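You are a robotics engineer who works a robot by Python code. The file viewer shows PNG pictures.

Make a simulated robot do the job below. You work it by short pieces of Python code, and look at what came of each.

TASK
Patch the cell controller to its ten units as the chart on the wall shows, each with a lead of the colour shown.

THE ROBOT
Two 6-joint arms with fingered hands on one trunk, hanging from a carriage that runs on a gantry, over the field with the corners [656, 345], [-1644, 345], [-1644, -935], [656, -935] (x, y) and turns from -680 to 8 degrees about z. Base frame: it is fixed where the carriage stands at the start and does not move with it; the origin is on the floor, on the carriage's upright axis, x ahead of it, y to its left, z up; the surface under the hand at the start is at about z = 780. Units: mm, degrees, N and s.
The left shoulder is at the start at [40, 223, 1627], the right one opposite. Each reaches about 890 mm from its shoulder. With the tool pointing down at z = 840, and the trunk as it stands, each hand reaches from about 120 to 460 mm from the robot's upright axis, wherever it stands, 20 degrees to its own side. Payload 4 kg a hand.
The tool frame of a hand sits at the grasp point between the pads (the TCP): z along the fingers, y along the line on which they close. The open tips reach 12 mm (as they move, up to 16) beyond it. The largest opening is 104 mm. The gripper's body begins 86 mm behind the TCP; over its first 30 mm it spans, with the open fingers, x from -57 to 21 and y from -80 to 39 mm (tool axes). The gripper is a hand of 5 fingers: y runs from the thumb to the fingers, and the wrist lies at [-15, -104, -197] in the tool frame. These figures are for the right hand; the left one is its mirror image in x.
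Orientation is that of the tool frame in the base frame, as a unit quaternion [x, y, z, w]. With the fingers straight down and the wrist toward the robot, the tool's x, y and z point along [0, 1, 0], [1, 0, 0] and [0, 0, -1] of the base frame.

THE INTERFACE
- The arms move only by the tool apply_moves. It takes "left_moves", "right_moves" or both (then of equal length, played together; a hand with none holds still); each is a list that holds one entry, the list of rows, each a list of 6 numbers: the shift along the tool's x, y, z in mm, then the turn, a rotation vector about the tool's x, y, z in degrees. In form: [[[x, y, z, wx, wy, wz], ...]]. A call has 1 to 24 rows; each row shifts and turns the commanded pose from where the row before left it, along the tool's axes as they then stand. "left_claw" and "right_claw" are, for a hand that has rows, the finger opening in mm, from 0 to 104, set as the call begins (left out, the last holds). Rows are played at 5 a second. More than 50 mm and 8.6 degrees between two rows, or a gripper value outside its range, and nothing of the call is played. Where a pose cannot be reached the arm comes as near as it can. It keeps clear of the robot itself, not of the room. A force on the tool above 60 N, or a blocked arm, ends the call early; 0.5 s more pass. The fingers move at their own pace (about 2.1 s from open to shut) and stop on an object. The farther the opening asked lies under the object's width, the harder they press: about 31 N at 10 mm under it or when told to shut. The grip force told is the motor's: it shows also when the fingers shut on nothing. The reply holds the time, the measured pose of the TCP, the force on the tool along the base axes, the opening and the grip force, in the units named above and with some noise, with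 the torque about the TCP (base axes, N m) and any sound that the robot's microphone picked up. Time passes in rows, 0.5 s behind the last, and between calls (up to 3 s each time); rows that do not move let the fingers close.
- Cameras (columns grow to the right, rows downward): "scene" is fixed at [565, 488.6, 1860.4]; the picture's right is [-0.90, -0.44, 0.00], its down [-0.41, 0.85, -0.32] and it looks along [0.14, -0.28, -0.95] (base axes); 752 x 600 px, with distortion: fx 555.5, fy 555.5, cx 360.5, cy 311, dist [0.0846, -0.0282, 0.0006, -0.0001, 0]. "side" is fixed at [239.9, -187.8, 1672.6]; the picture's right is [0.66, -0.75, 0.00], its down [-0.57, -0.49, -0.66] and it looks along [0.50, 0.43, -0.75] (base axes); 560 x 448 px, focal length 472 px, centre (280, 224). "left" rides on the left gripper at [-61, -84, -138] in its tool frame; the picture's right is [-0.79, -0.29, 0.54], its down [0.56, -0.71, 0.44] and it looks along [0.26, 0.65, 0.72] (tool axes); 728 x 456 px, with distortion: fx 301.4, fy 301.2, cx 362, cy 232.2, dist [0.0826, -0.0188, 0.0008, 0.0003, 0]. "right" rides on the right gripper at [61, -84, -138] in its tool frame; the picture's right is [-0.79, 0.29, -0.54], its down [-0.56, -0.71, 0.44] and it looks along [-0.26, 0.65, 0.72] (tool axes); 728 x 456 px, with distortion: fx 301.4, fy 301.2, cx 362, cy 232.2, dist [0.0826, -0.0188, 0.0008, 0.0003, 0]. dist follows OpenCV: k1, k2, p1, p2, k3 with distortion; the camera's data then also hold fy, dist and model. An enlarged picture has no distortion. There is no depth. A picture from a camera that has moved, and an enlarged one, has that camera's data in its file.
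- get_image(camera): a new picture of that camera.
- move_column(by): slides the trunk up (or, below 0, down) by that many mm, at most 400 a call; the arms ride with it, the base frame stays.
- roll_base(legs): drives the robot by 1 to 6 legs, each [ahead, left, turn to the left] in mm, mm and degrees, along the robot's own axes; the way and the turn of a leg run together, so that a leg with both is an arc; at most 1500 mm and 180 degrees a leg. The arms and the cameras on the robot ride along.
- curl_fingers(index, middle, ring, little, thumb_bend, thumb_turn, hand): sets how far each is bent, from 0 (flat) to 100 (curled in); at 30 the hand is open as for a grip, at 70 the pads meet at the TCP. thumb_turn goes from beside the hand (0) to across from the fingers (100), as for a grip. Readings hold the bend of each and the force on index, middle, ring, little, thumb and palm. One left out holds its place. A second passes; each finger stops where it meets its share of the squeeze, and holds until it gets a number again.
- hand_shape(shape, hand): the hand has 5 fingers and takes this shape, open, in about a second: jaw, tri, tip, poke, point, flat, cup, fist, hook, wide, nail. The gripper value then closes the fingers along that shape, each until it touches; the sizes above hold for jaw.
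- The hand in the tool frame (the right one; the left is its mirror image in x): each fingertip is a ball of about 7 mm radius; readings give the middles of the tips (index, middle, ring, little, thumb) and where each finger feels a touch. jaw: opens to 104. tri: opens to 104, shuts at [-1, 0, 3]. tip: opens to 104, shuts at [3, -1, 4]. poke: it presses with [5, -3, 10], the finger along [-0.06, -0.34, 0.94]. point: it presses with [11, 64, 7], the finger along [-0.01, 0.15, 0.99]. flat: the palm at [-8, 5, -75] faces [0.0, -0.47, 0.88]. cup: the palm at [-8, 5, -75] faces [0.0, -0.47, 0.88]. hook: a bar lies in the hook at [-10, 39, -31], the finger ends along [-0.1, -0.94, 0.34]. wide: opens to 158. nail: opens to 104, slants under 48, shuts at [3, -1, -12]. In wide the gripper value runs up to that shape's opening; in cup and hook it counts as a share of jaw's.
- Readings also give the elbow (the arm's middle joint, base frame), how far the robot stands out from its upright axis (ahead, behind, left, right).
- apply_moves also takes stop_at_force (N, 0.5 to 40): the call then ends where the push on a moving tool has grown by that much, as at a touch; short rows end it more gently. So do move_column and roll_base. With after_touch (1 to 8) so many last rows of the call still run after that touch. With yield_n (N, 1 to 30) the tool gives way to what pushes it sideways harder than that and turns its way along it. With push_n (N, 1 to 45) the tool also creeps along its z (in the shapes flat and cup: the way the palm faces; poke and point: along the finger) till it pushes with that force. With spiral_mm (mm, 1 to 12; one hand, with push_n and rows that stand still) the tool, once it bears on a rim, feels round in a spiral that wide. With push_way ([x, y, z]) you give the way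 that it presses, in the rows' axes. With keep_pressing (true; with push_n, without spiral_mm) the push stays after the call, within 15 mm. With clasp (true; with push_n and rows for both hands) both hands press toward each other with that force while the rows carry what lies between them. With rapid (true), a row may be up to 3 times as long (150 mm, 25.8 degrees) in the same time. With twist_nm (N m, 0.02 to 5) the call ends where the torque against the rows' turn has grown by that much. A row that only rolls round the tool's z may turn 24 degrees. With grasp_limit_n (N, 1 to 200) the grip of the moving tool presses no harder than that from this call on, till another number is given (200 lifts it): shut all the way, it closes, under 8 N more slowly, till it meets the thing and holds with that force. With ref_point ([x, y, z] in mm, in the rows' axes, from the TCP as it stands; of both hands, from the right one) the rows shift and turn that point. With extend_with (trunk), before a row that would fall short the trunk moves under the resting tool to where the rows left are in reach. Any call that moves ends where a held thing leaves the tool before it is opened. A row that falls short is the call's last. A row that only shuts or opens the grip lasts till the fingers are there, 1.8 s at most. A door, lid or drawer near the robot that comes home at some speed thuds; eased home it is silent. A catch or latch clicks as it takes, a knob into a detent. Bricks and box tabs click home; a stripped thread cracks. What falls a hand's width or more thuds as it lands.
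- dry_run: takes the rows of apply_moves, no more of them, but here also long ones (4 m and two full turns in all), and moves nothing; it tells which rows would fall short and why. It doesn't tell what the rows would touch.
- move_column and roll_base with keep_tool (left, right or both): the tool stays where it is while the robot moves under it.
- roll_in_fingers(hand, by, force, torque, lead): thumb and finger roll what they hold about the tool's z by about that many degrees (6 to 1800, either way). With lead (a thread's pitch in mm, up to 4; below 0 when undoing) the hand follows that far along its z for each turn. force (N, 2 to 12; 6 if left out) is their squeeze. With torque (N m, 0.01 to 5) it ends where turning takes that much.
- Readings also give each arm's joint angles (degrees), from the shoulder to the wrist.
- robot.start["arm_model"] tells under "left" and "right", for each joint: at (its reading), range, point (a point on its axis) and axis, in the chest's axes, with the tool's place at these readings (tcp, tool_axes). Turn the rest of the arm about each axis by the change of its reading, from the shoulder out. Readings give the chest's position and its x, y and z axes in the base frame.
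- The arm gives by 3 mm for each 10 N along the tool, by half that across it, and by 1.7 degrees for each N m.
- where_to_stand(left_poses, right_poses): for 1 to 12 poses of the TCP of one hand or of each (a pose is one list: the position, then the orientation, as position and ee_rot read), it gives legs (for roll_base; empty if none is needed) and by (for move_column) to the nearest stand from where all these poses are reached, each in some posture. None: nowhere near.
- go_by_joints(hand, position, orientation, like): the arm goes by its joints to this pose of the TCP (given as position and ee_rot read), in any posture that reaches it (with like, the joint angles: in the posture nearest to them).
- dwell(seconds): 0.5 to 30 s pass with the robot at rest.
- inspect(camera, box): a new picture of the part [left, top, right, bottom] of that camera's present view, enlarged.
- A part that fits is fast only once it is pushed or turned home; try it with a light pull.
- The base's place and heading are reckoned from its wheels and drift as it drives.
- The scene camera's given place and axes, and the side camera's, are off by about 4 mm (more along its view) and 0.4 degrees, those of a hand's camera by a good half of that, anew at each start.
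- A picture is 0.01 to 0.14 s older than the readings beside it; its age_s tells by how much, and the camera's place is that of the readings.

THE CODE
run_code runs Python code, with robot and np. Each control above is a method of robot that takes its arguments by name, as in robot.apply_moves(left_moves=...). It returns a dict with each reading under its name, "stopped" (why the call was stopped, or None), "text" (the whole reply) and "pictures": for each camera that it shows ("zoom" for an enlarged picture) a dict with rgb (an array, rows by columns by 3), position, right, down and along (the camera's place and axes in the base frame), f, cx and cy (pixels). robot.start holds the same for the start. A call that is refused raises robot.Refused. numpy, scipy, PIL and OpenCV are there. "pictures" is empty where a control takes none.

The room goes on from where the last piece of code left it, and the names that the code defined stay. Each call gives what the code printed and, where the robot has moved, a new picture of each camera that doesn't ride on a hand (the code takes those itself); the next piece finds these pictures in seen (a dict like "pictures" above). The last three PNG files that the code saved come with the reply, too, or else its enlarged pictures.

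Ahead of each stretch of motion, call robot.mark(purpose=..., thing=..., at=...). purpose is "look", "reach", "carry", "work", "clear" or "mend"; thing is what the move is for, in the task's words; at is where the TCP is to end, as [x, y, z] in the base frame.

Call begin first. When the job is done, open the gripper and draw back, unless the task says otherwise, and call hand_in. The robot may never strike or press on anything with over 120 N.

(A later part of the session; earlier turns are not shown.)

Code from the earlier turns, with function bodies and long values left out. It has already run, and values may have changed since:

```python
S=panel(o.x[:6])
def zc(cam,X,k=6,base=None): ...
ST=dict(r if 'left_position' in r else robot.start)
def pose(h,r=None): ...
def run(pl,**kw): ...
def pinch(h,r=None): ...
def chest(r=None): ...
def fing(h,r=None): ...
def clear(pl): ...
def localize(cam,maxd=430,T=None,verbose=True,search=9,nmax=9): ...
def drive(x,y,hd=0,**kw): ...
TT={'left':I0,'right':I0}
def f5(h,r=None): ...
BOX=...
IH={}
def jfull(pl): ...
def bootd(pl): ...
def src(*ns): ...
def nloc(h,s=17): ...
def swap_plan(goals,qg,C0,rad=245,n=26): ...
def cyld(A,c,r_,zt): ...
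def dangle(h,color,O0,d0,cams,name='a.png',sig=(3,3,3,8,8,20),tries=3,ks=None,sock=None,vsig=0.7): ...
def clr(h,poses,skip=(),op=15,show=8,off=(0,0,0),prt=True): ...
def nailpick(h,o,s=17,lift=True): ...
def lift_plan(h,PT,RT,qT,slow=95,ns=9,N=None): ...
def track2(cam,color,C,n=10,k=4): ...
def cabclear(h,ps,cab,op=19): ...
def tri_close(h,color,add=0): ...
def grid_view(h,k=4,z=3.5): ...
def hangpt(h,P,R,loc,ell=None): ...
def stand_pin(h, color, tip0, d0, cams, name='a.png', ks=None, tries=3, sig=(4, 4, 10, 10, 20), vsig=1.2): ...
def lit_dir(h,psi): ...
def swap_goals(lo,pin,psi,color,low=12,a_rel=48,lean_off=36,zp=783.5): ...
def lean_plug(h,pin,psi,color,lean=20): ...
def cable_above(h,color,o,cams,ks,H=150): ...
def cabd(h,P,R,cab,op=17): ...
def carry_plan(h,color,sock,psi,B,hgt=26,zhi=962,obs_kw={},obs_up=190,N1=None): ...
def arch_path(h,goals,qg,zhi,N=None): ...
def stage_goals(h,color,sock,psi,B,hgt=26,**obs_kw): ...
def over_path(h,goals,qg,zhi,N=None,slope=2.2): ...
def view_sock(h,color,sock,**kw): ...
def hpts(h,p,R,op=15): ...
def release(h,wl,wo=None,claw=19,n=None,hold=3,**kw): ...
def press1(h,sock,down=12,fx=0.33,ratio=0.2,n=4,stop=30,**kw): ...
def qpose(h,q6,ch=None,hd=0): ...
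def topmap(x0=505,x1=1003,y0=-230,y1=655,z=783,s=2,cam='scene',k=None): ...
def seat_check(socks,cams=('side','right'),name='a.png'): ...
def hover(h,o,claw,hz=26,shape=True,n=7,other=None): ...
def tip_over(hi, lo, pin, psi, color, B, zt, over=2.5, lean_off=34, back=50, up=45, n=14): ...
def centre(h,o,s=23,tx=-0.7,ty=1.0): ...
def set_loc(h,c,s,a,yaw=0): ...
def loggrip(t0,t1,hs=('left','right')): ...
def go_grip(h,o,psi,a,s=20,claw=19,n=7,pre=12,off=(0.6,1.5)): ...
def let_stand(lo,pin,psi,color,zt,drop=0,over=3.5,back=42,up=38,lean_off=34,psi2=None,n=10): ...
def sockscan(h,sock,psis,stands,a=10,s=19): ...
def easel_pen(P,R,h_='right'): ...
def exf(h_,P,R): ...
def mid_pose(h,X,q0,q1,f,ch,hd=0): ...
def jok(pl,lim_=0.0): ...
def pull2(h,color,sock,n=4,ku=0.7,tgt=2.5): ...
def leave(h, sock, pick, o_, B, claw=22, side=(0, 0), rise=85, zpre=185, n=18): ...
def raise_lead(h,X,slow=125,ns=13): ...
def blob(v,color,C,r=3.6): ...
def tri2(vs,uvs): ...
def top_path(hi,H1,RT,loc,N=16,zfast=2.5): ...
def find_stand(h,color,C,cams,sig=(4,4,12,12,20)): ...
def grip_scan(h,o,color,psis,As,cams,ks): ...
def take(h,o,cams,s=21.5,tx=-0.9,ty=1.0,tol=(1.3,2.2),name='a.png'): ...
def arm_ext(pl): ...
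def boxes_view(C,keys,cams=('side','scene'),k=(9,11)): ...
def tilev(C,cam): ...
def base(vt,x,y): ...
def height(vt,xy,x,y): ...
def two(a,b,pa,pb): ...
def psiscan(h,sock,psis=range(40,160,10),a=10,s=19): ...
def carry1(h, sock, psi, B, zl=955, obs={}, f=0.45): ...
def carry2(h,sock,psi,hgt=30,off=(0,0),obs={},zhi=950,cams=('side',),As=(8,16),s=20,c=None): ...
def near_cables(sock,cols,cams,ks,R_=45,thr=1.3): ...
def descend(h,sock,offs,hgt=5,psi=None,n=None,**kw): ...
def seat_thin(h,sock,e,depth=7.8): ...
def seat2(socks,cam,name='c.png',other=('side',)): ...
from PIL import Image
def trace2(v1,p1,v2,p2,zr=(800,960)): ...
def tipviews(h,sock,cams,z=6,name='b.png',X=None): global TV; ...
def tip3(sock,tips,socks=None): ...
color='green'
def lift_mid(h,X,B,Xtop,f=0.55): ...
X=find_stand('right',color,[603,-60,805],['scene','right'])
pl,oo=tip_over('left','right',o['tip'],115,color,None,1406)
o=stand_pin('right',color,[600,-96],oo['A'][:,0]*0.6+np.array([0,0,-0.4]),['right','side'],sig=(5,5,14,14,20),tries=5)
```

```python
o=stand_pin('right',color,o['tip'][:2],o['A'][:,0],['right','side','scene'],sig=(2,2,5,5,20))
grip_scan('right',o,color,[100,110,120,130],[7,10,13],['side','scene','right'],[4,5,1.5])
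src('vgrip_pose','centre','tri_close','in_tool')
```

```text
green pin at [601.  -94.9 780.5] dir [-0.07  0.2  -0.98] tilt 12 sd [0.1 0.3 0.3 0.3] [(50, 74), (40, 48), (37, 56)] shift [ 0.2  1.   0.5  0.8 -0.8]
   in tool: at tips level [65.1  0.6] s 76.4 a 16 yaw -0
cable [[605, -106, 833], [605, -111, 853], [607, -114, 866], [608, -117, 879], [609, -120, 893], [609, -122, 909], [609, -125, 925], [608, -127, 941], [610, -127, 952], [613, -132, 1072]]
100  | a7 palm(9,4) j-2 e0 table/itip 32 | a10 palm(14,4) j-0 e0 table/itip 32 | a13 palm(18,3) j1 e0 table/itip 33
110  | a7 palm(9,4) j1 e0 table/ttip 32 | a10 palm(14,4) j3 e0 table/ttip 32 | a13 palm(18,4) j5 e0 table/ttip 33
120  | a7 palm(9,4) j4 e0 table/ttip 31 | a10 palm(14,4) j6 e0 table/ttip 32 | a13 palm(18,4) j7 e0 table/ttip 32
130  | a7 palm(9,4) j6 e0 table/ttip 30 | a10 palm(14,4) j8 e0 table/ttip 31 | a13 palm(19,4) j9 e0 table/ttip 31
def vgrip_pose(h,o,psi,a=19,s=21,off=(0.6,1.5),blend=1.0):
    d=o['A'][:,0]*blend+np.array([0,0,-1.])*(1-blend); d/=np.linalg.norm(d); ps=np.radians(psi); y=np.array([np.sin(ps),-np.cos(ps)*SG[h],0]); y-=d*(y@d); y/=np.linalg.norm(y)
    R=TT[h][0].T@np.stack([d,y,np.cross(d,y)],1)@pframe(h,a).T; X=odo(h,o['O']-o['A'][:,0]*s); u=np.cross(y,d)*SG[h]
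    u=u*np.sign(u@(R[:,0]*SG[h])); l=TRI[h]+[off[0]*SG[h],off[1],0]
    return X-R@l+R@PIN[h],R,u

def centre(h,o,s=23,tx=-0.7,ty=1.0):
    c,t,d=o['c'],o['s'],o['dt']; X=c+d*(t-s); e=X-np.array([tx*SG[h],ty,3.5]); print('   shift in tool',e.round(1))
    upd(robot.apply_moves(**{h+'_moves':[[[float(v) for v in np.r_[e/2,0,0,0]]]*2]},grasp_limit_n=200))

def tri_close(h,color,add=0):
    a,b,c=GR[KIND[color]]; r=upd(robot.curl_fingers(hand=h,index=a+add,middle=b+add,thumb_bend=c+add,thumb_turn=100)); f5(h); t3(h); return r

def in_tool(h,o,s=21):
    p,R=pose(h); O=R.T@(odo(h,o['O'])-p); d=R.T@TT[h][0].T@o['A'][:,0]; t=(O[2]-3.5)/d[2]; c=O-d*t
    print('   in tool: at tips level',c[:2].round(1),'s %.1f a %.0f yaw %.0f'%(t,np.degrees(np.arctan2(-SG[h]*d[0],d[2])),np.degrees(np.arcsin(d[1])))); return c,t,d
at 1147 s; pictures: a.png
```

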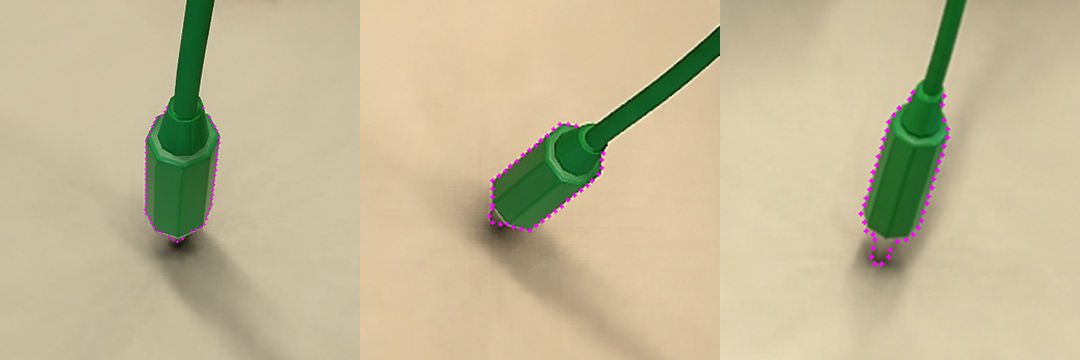

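```python
BOX.pop('easel',None)
for i,z in enumerate(np.arange(780,1045,15)):
    x=799+(z-781)*0.581; BOX['eas%d'%i]=([x-2,-670,z],[x+16,-247,z+15])
BOX['easB']=([797,-670,780],[992,-245,785]); BOX['easS']=([860,-600,780],[992,-325,1000])
for a in (10,13):
    psiscan('right','VACUUM SENSOR',range(40,150,10),a=a,s=19)
sockscan('right','VACUUM SENSOR',[50,60,70,80,90],[(300,95),(300,60),(290,30),(300,0)],a=12,s=20)
for s_ in ('RANGE SENSOR','AIR VALVE'): psiscan('right',s_,range(40,150,10),a=12,s=19)
psiscan('left','VACUUM SENSOR',range(60,170,10),a=12,s=19)
```

```text
right VACUUM SENSOR  40:dVAC/iDIP 9 50:dVAC/iDIP 8 60:eas10/lMCP 7 70:dVAC/mDIP 3 80:dVAC/mDIP 1 90:eas10/heelL -1 100:eas11/heelL -7 110:eas11/heelL -10 120:eas13/heelL -10 130:eas13/heelL -3 140:eas13/wrist0 -15
right VACUUM SENSOR  40:dVAC/iDIP 10 50:eas10/lMCP 6 60:eas10/lMCP 4 70:dVAC/mDIP 3 80:dVAC/mDIP 0 90:eas10/heelL -7 100:eas10/heelL -12 110:eas12/heelL -12 120:eas13/heelL -7 130:eas13/wrist0 -7 140:eas13/wrist0 -21
right VACUUM SENSOR 50 eas11/lMCP 7  (300,95):j6/e58/w-46 (300,60):j2/e57/w-47 (290,30):j0/e52/w-46 (300,0):j-4/e54/w-46
right VACUUM SENSOR 60 eas11/lMCP 4  (300,95):j8/e61/w-45 (300,60):j4/e61/w-45 (290,30):j2/e56/w-43 (300,0):j-3/e57/w-44
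right VACUUM SENSOR 70 dVAC/mDIP 3  (300,95):j11/e64/w-45 (300,60):j6/e63/w-44 (290,30):j4/e59/w-43 (300,0):j-1/e61/w-43
right VACUUM SENSOR 80 dVAC/mDIP 1  (300,95):j14/e64/w-46 (300,60):j9/e64/w-46 (290,30):j6/e61/w-44 (300,0):j2/e63/w-44
right VACUUM SENSOR 90 eas10/heelL -5  (300,95):j17/e63/w-49 (300,60):j12/e64/w-49 (290,30):j9/e61/w-47 (300,0):j5/e63/w-47
right RANGE SENSOR  40:cR2/iDIP 15 50:cR2/iDIP 14 60:cR2/mDIP 12 70:cR2/mDIP 8 80:cR2/mDIP 5 90:cR2/mDIP 4 100:cR2/mDIP 5 110:cR1/mDIP 6 120:cR1/mDIP 4 130:cR1/mDIP 4 140:cR1/mDIP 6
right AIR VALVE  40:coil/iDIP 6 50:coil/iDIP 5 60:coil/iDIP 4 70:coil/iDIP 4 80:coil/mDIP 0 90:coil/mDIP -4 100:coil/mDIP -5 110:coil/mDIP -5 120:coil/mDIP -5 130:coil/rPIP -6 140:coil/rPIP -6
left VACUUM SENSOR  60:dVAC/mDIP 8 70:dVAC/mDIP 3 80:dVAC/mDIP 1 90:dVAC/mDIP -0 100:dVAC/mDIP -0 110:dVAC/mDIP -0 120:dVAC/mDIP -0 130:dVAC/mDIP 0 140:dVAC/mDIP 1 150:cVAC/rPIP 1 160:wall/lMCP 4
at 1147 s; pictures: none, as the robot has not moved
```

```python
r=go_grip('right',o,120,11,s=20,claw=19)
TT['right']=localize('right',T=TT['right']) or TT['right']
o=stand_pin('right',color,o['tip'][:2],o['A'][:,0],['right','scene'],sig=(2,2,6,6,20))
```

```text
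right 7 rows; end q [  5.  -5.  86.  35. -65. -31.] j2 margin 6.0 err 0.0 min|q6| 65 max joint step 2 row max 13 mm 1.5 deg
   right clear: >12
  right t 1148.5 w 20.0 ff [0.1, 0.1, 0.0, 0.1, 0.1, 0.0] F [0.3, -0.1, -0.6] grip pt [ 602.4 -106.3  815.7] []
right 21 marks, residual med 0.14 max 0.25 panel-odom at pinch [-1.53  2.84 -0.54] rot [ 0.01  0.15 -0.25]
green pin at [600.7 -96.6 780.3] dir [-0.03  0.16 -0.99] tilt 9 sd [0.4 0.2 0.5 0.4] [(23, 97), (36, 54)] shift [-0.   0.6 -0.6]
   in tool: at tips level [-1.7  1. ] s 21.7 a 14 yaw -1
at 1149 s; pictures: scene, side, a.png
```

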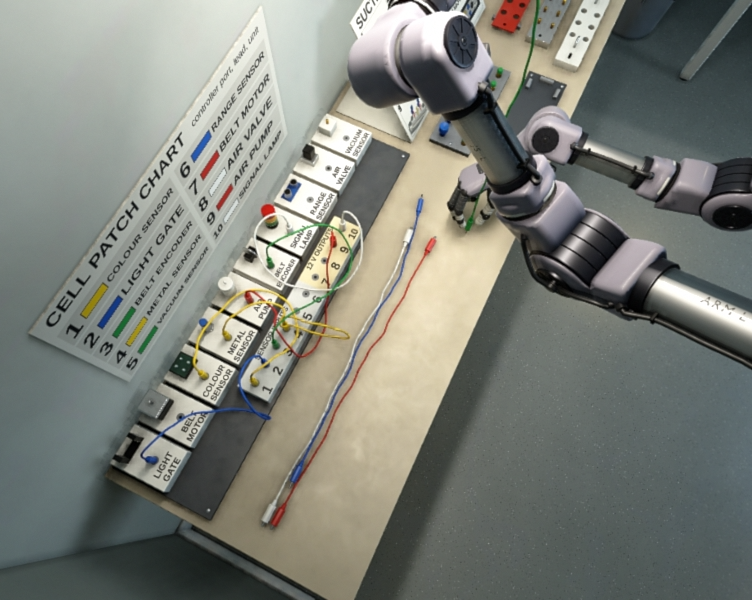

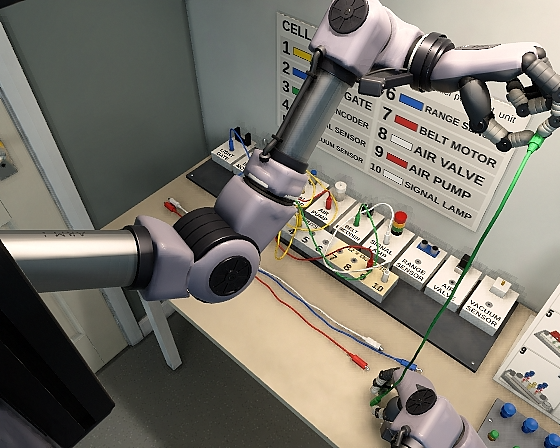

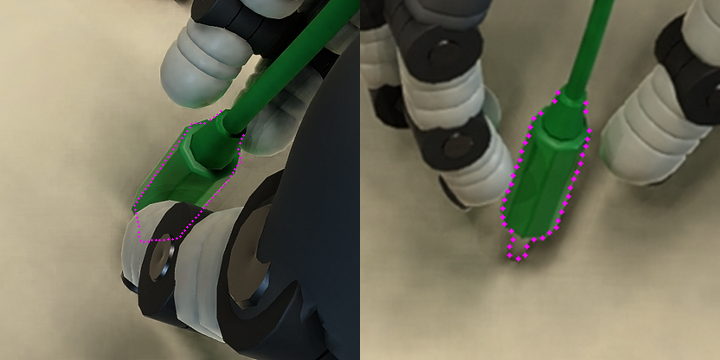

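```python
o=take('right',o,['right','scene'],s=20.5,tx=-0.9)
```

```text
shift in tool [-1.1 -0.1  1.1]
green pin at [599.6 -95.8 780.3] dir [-0.04  0.16 -0.99] tilt 10 sd [0.3 0.2 0.5 0.4] [(28, 98), (29, 53)] shift [-0.   0.  -1.3]
   in tool: at tips level [-1.2  0.5] s 20.7 a 14 yaw -2
  right t 1150.8 w 5.7 ff [3.2, 3.5, 0.1, 0.0, 6.2, 0.1] F [-0.4, -0.1, -1.6] grip pt [ 602.3 -105.9  814.8] []
   tips [[6.6, 9.9, 4.5], [-9.6, 8.1, 4.5], [-0.9, -9.6, 3.0]] touch [[2.7, 5.8, 3.9], [-5.2, 4.3, 5.8], [-1.1, -3.7, 4.4]] tq [0.0, 0.0, -0.03]
green pin at [599.8 -97.  780.4] dir [-0.07  0.15 -0.99] tilt 10 sd [0.3 0.2 0.4 0.4] [(20, 103), (29, 52)] shift [ 0.1 -0.4 -0.9]
   in tool: at tips level [-2.3  1.3] s 20.5 a 13 yaw -4
at 1151 s; pictures: scene, side, a.png
```

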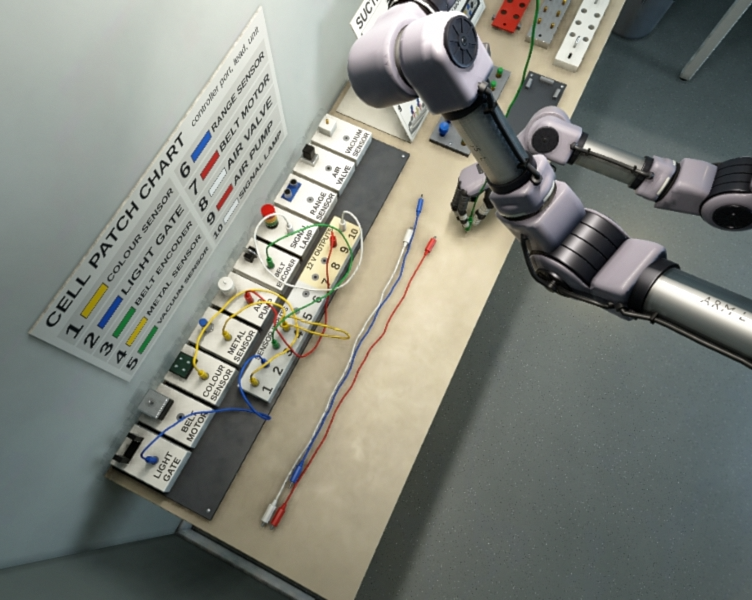

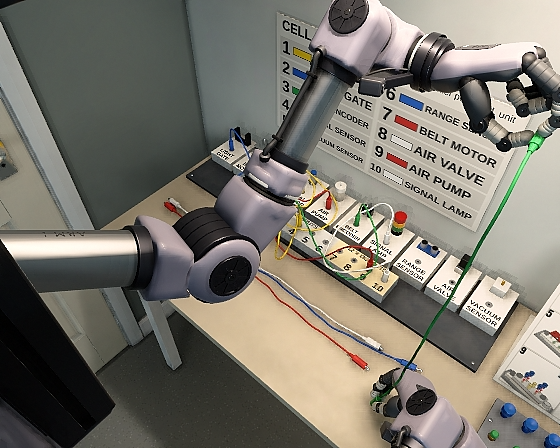

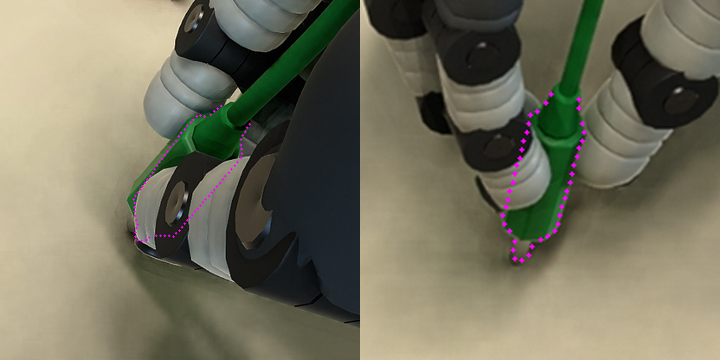

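```python
set_loc('right',(-1.5,1.2),20.5,13,yaw=-3); IH['left']=dict(loc=nloc('left'),T=TT['left']); HOLD={'right'}
ch=chest()[0]; pin=[ch[0]+467,ch[1]+52]
G,QG=swap_goals('left',pin,130,color,a_rel=44,low=24,zp=789,lean_off=32)
pl=swap_plan(G,QG,[ch[0]+490,ch[1]-25,1095],rad=245); jfull(pl); print(bootd(pl),jok(pl)); clear(pl); arm_ext(pl); clr('left',pl['left'],op=10,show=30); clr('right',pl['right'],op=10,show=30)
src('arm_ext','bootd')
```

```text
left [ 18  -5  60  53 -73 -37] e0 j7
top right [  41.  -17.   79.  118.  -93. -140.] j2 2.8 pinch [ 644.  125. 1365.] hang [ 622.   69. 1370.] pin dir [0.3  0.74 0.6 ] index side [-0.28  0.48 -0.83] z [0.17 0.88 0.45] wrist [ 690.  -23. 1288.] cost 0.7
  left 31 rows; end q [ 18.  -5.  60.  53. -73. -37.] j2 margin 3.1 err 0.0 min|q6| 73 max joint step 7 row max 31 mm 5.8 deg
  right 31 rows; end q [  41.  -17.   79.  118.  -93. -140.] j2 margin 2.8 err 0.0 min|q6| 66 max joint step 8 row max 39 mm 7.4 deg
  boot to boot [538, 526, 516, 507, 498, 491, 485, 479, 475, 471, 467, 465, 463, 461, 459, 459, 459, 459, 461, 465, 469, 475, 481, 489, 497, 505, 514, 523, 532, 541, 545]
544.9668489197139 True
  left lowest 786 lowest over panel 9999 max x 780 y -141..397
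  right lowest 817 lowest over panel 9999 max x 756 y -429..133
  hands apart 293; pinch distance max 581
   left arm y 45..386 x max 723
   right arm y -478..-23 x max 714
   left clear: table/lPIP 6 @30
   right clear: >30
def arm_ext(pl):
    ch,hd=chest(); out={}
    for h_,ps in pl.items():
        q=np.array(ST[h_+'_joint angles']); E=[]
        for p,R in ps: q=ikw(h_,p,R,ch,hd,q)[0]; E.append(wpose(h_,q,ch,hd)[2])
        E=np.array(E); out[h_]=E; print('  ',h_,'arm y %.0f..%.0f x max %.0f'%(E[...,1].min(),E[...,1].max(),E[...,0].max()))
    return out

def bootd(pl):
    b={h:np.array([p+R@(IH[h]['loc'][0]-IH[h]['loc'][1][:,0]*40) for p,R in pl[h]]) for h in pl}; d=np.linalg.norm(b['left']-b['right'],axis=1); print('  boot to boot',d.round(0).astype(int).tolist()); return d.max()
at 1151 s; pictures: none, as the robot has not moved
```

```python
robot.mark(purpose='carry',thing='green lead: stand the first plug upright for a new grip',at=[float(v) for v in pl['left'][-1][0]])
r=run(pl); fing('left'); f5('right')
TT['left']=localize('left',T=TT['left']) or TT['left']
p,R=pose('left'); O,A=IH['left']['loc']; Ow=TT['left'][0]@(p+R@O)+TT['left'][1]; dw=R@A[:,0]
o=dangle('left',color,Ow,dw,['left','scene','side'],sig=(3,3,3,15,15,20),tries=5,ks=dict(left=4)); print('tip',o['tip'].round(1))
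```

```text
left bend [75.0, 99.0, 100.0, 100.0, 50.0, 100.0] tips [-6.9, 7.2, -11.6] [-1.5, -13.0, -12.5] ff 5.0 5.1 w 4.7 grip 4.6 F [0.2, 0.1, 0.8] touch [[-3.4, 3.5, -7.2], [0.4, -6.7, -9.0]] tipsw [[591.8, 19.5, 813.1], [578.9, 35.6, 809.4]] 
  right t 1158.0 w 5.6 ff [3.5, 3.9, 0.0, 0.0, 6.1, 0.0] F [0.0, 0.1, -1.0] grip pt [ 646.4  123.8 1372. ] []
left 11 marks, residual med 0.08 max 0.12 panel-odom at pinch [0.33 1.86 3.37] rot [-0.02  0.38 -0.19]
green front [592.4  29.5 798. ] dir [ 0.56  0.28 -0.78] tilt 38.8 sd [0.1 0.4 0.5 0.2 0.6] [(78, 177), (22, 67), (20, 37)] shift [ 0.5  0.7 -0.7  0.3] 
   in tool: at tips level [49.8 11.6] s -40.9 a 80 yaw 14
tip [600.2  33.5 787.1]
at 1159 s; pictures: scene, side, a.png
```

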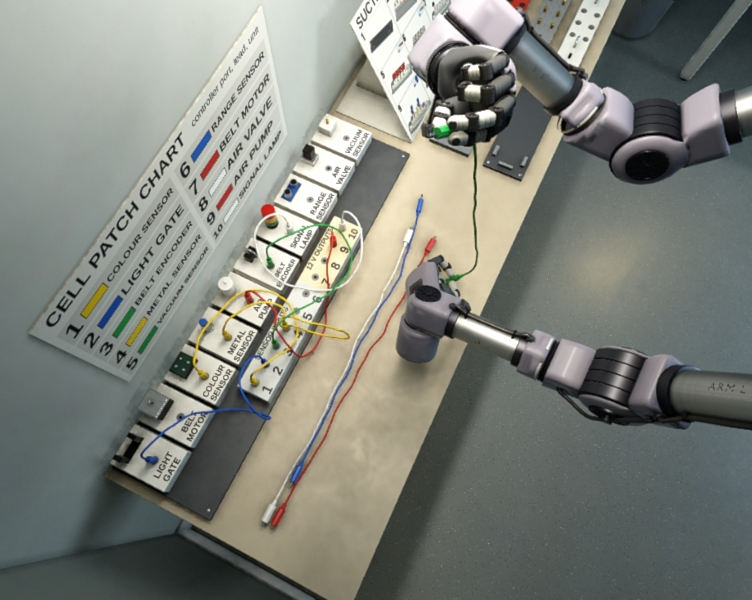

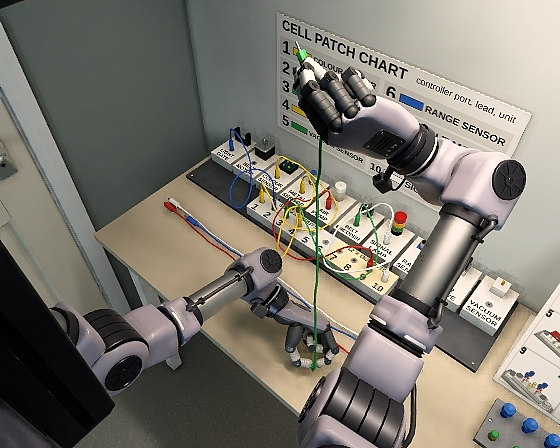

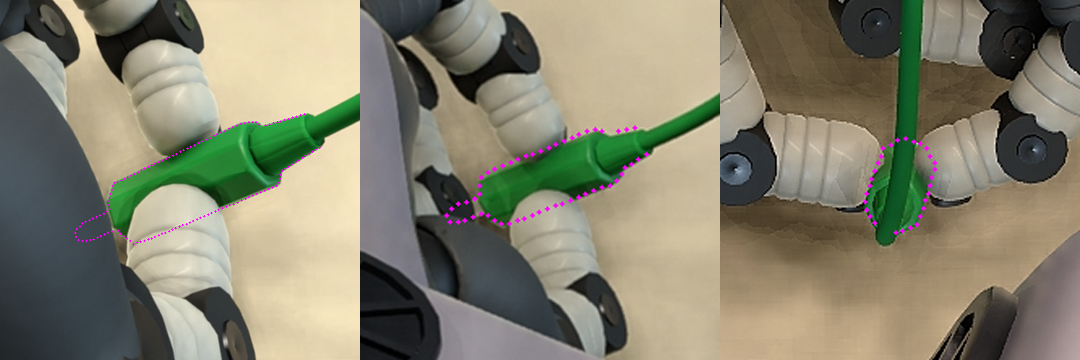

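```python
pin=o['tip'][:2].copy()
robot.mark(purpose='carry',thing='green lead: stand the first plug upright for a new grip',at=[float(pin[0]),float(pin[1]),815.])
oo=let_stand('left',pin,130,color,1384,drop=5,psi2=122)
print(hangpt('right',pinch('right'),pose('right')[1],IH['right']['loc']).round(1))
TT['left']=localize('left',T=TT['left']) or TT['left']
o=stand_pin('left',color,pin,[-0.05,-0.1,-1],['left','side','scene'],sig=(5,5,16,16,20),tries=5)
```

```text
left bend [75.0, 99.0, 100.0, 100.0, 50.0, 100.0] tips [-6.9, 7.2, -11.6] [-0.6, -13.6, -12.9] ff 4.3 4.6 w 5.5 grip 4.7 F [0.8, 0.3, 1.3] touch [[-3.1, 3.7, -7.4], [-0.1, -7.4, -9.7]] tipsw [[592.0, 20.1, 809.1], [579.2, 37.2, 805.1]] 
  left 10 rows; end q [ 13.  -3.  78.  39. -70. -29.] j2 margin 7.2 err 0.0 min|q6| 70 max joint step 3 row max 13 mm 2.5 deg
  right 10 rows; end q [  41.  -16.   82.  119.  -92. -138.] j2 margin 2.8 err 0.0 min|q6| 92 max joint step 1 row max 3 mm 0.0 deg
   left clear: table/lPIP 7 @0
  right t 1165.0 w 5.4 ff [3.6, 3.8, 0.0, 0.0, 5.8, 0.1] F [-0.1, 0.0, -1.2] grip pt [ 640.2  112.1 1385.6] []
[ 617.1   59.7 1383.7]
left only 2 marks
green pin at [582.3  28.7 780.1] dir [-0.03 -0.22 -0.97] tilt 13 sd [0.1 0.3 0.3 0.4] [(47, 70), (50, 57), (14, 35)] shift [-0.2 -0.5  0.4  1.5  0.1]
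   in tool: at tips level [-66.5 -18.9] s 72.0 a 16 yaw 3
at 1165 s; pictures: scene, side, a.png
```

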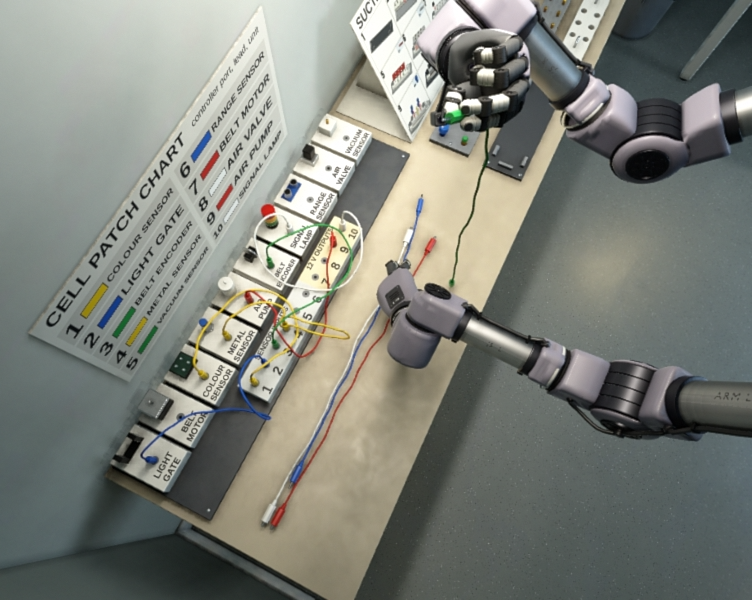

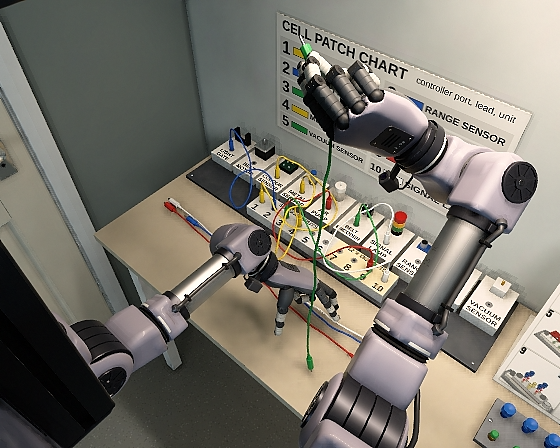

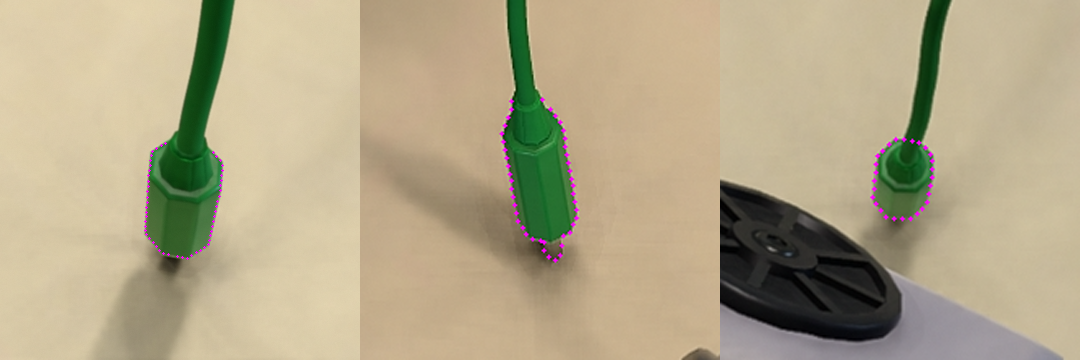

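```python
grip_scan('left',o,color,[110,120,130],[9,12,15],['side','left','scene'],[4,1.5,5])
```

```text
cable [[584, 41, 833], [585, 44, 844], [584, 45, 861], [585, 47, 874], [586, 48, 888], [587, 49, 900], [588, 50, 912], [589, 51, 925], [589, 52, 937], [591, 54, 946], [591, 52, 962], [595, 54, 1082]]
110  | a9 palm(17,7) j-6 e0 table/ttip 26 | a12 palm(22,7) j-4 e0 table/ttip 26 | a15 palm(26,7) j-2 e0 table/ttip 26
120  | a9 palm(16,8) j-2 e0 table/ttip 25 | a12 palm(21,8) j-1 e0 table/ttip 25 | a15 palm(26,8) j1 e0 table/ttip 26
130  | a9 palm(15,9) j0 e0 table/ttip 24 | a12 palm(20,9) j1 e0 table/ttip 24 | a15 palm(25,9) j3 e0 table/ttip 25
at 1165 s; pictures: 7096_zoom.png, 7098_zoom.png, 7100_zoom.png
```

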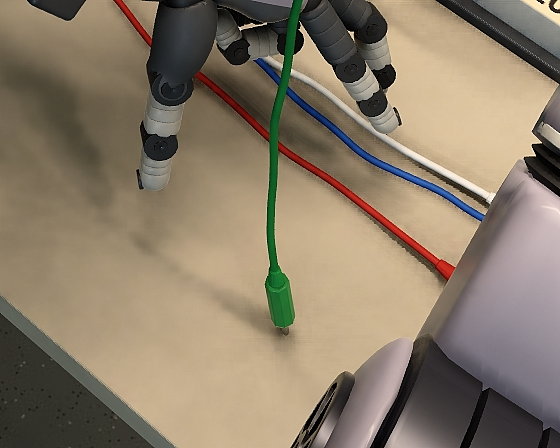

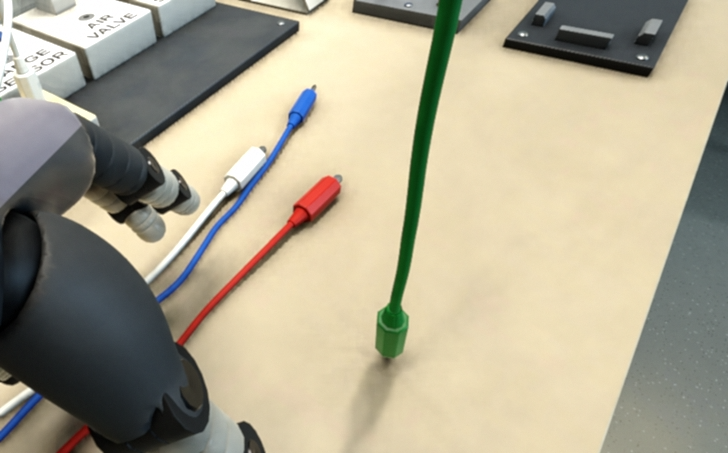

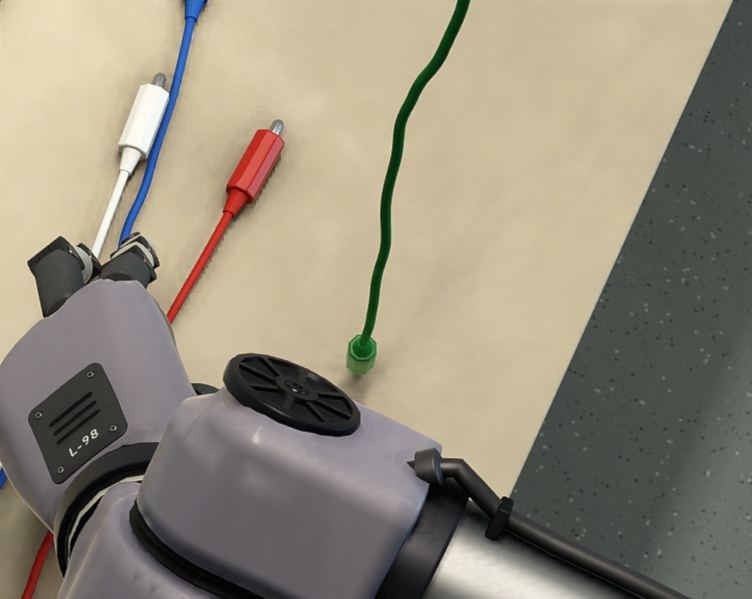

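```python
r=go_grip('left',o,135,13,s=20,claw=19,n=10,pre=16)
TT['left']=localize('left',T=TT['left']) or TT['left']
o=stand_pin('left',color,o['tip'][:2],o['A'][:,0],['left','side'],sig=(2,2,6,6,20))
```

```text
left 10 rows; end q [  6.  -9.  82.  41. -70. -46.] j2 margin 2.8 err 0.0 min|q6| 70 max joint step 2 row max 11 mm 2.0 deg
   left clear: >12
  left t 1167.7 w 18.8 ff [0.1, 0.1, 0.0, 0.0, 0.1, 0.1] F [0.4, 0.1, 1.1] grip pt [582.8  36.2 810.8] []
left 5 marks, residual med 0.04 max 0.06 panel-odom at pinch [ 2.1  -0.1   3.84] rot [-0.1   0.24 -0.24]
green pin at [583.2  26.8 780.6] dir [-0.06 -0.24 -0.97] tilt 14 sd [0.3 0.3 0.4 0.3] [(57, 99), (42, 56)] shift [ 0.3 -2.4  0.8]
   in tool: at tips level [1.8 0.4] s 21.4 a 12 yaw -2
at 1168 s; pictures: scene, side, a.png
```

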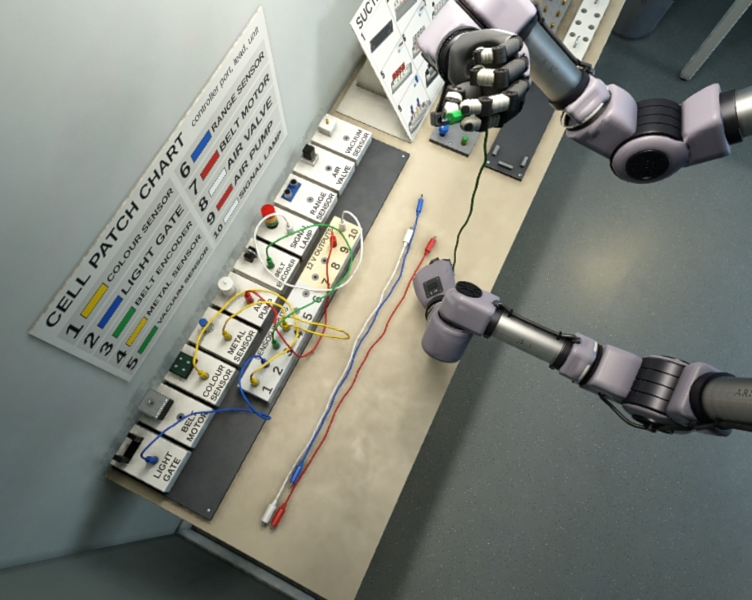

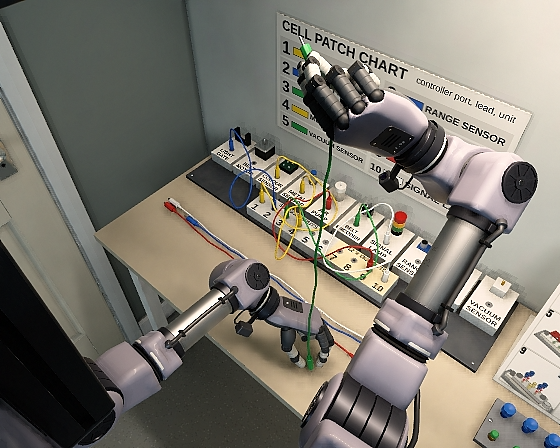

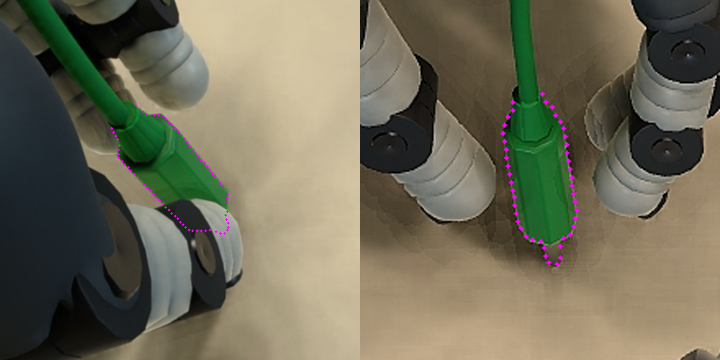

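```python
o=take('left',o,['left','side'],s=20.5,tx=-0.5)
```

```text
shift in tool [ 1.5 -0.6  0.8]
green pin at [584.   25.4 780.9] dir [-0.05 -0.2  -0.98] tilt 12 sd [0.3 0.3 0.4 0.3] [(66, 99), (44, 56)] shift [ 0.6 -4.   0.9]
   in tool: at tips level [-1.6  3. ] s 21.6 a 14 yaw -3
at 1171 s; pictures: scene, side, a.png
```

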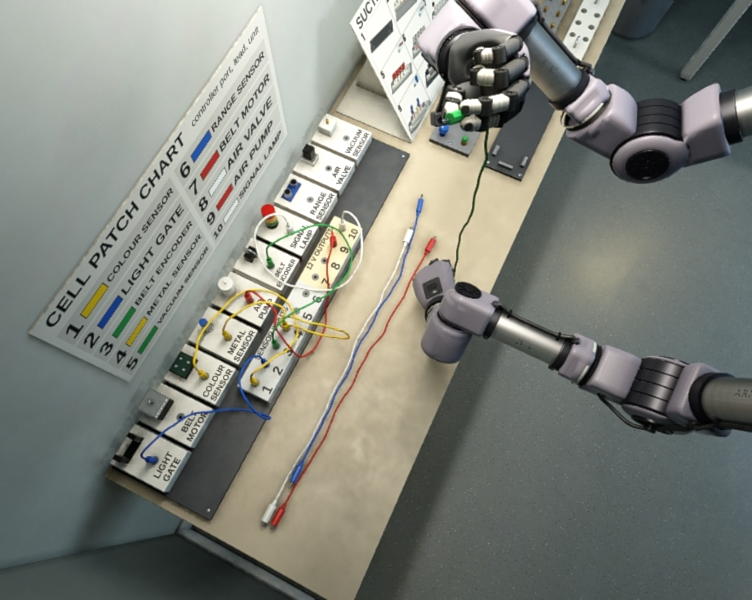

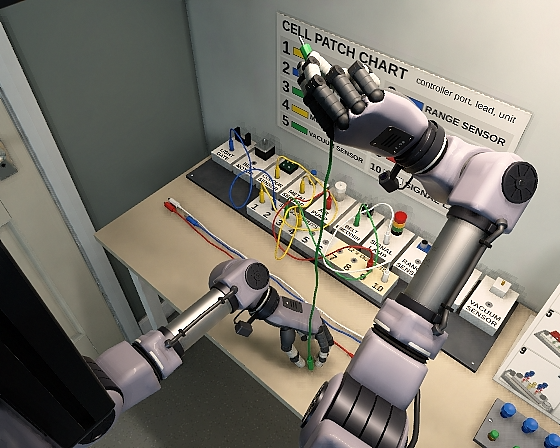

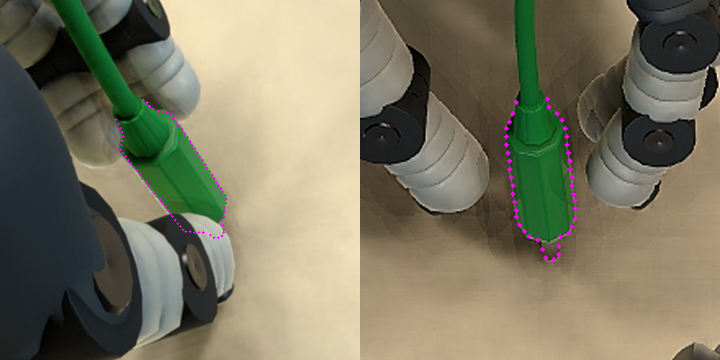

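```python
TT['left']=localize('left',T=TT['left']) or TT['left']
o=stand_pin('left',color,o['tip'][:2],o['A'][:,0],['left','side'],sig=(2,2,6,6,20)); print(pose('left')[0],ST['left_fingertips'])
```

```text
left 7 marks, residual med 0.03 max 0.09 panel-odom at pinch [1.22 0.46 2.75] rot [ 0.06  0.31 -0.24]
green pin at [582.8  26.4 780.5] dir [-0.05 -0.19 -0.98] tilt 12 sd [0.3 0.3 0.4 0.3] [(72, 101), (39, 56)] shift [ 0.2 -2.5  0.5]
   in tool: at tips level [-1.6  2.6] s 20.9 a 14 yaw -4
[583.1  36.9 814. ] [[-7.5, 16.6, 4.7], [10.0, 16.8, 3.2], [26.2, -6.5, -54.7], [42.0, -9.9, -62.0], [-0.8, -17.0, 3.0]]
at 1171 s; pictures: a.png
```

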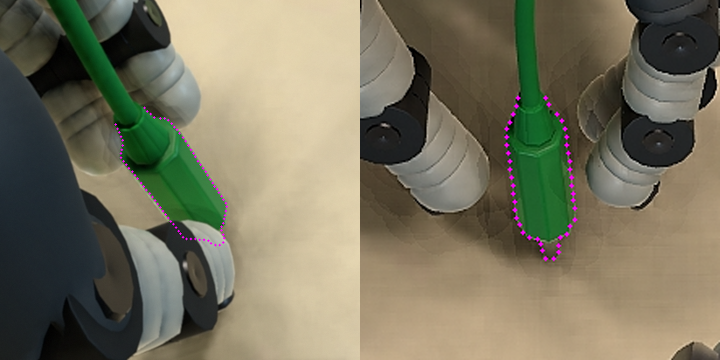

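```python
o['c']=np.array([-1.1,2.2,3.5]); o=take('left',o,['left','side'],s=20.7,tx=-0.5)
```

```text
shift in tool [-1.6  1.2  0.2]
green pin at [582.5  26.5 780.4] dir [-0.05 -0.19 -0.98] tilt 11 sd [0.3 0.3 0.4 0.3] [(57, 101), (44, 57)] shift [ 0.1 -2.3  0.1]
   in tool: at tips level [0.9 1.7] s 18.8 a 14 yaw -4
  left t 1172.7 w 6.3 ff [4.9, 2.0, 0.0, 0.1, 6.2, 0.0] F [-0.7, -0.2, -0.6] grip pt [582.1  34.4 808.9] []
   tips [[-5.5, 11.8, 4.1], [9.3, 5.9, 3.7], [-0.8, -10.0, 2.7]] touch [[-3.7, 6.4, 2.5], [5.2, 4.2, 5.6], [-0.8, -3.1, 3.8]] tq [0.04, -0.01, -0.01]
green pin at [582.6  22.9 780.9] dir [-0.11 -0.23 -0.97] tilt 15 sd [0.3 0.3 0.4 0.3] [(40, 105), (34, 60)] shift [ 0.6 -2.8  0.4]
   in tool: at tips level [0.8 4.8] s 19.2 a 10 yaw -5
at 1173 s; pictures: scene, side, a.png
```

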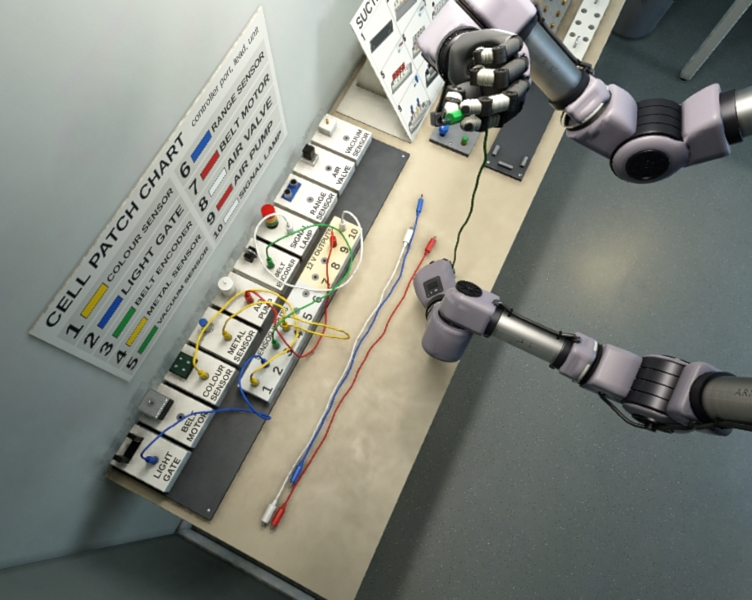

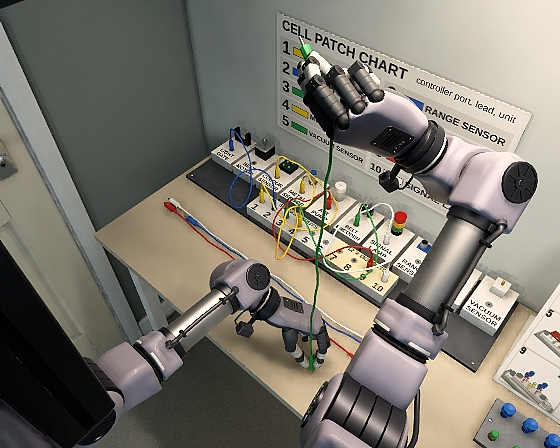

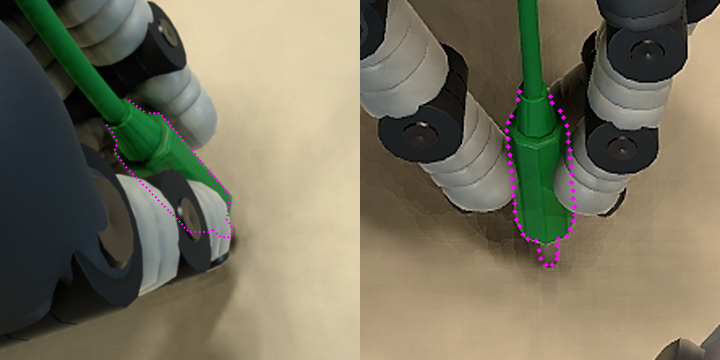

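```python
set_loc('left',(0,1.8),19.2,12,yaw=-3); HOLD={'left','right'}; h='left'; sock='p5'
psiscan('left','p5',range(100,160,10),a=12,s=19)
G,QG=carry1('left',sock,128,(218,129),obs=dict(zmin=965),zl=965)
a=zc('scene',S['p5']+[0,0,40],6); b=zc('side',S['p5']+[0,0,40],6); Image.fromarray(a['rgb']).save('a.png'); Image.fromarray(b['rgb']).save('b.png')
```

```text
left p5  100:p4/rDIP -1 110:p4/rDIP 1 120:p4/rDIP 6 130:p4/rDIP 11 140:p4/rDIP 17 150:p4/tMCP 15
left p5 [824. 227. 885.] [ 29  -6  65  29 -67 -38] e0 j9 seated [ 32  -5  53  33 -58 -43] e0 j11
observer right [  2.  -9. 101.  37. -37. -48.] pinch [800.  15. 965.] cam [ 638.    0. 1019.] wrist [ 668.  -68. 1040.] uv [ 58. 222.] dist 347 pin dir [ 0.7  -0.2  -0.69] cost 1.1
  left 9 rows; end q [  3.  -7. 110.  35. -68. -41.] j2 margin 2.0 err 0.0 min|q6| 68 max joint step 6 row max 27 mm 5.0 deg
  right 9 rows; end q [ 11.  13. 136.  82. -68. -97.] j2 margin 4.0 err 0.0 min|q6| 68 max joint step 10 row max 30 mm 7.3 deg
  left lowest 816 lowest over panel 9999 max x 690 y 12..270
  right lowest 1184 lowest over panel 9999 max x 740 y -323..111
  hands apart 236; pinch distance max 554
  boot to boot [527, 485, 445, 408, 373, 343, 325, 328, 334]
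  after drive [725. 224. 965.] [ 703.   54. 1255.]
  left t 1175.2 w 6.2 ff [5.0, 2.5, 0.1, 0.1, 6.2, 0.0] F [0.2, 0.7, -0.8] grip pt [649.1  95.4 965.9] []
  right t 1175.2 w 5.3 ff [3.6, 3.2, 0.0, 0.0, 5.5, 0.0] F [0.4, -0.5, -0.2] grip pt [ 619.4  -81.8 1263.5] []
  left t 1176.9 w 6.2 ff [5.0, 2.3, 0.0, 0.0, 6.2, 0.1] F [-0.6, 0.1, 0.4] grip pt [732.6 230.4 966.6] []
  right t 1176.9 w 5.3 ff [3.7, 3.4, 0.0, 0.0, 5.6, 0.0] F [0.6, 0.1, -0.1] grip pt [ 704.3   54.1 1263.1] []
at 1177 s; pictures: scene, side, a.png, b.png
```

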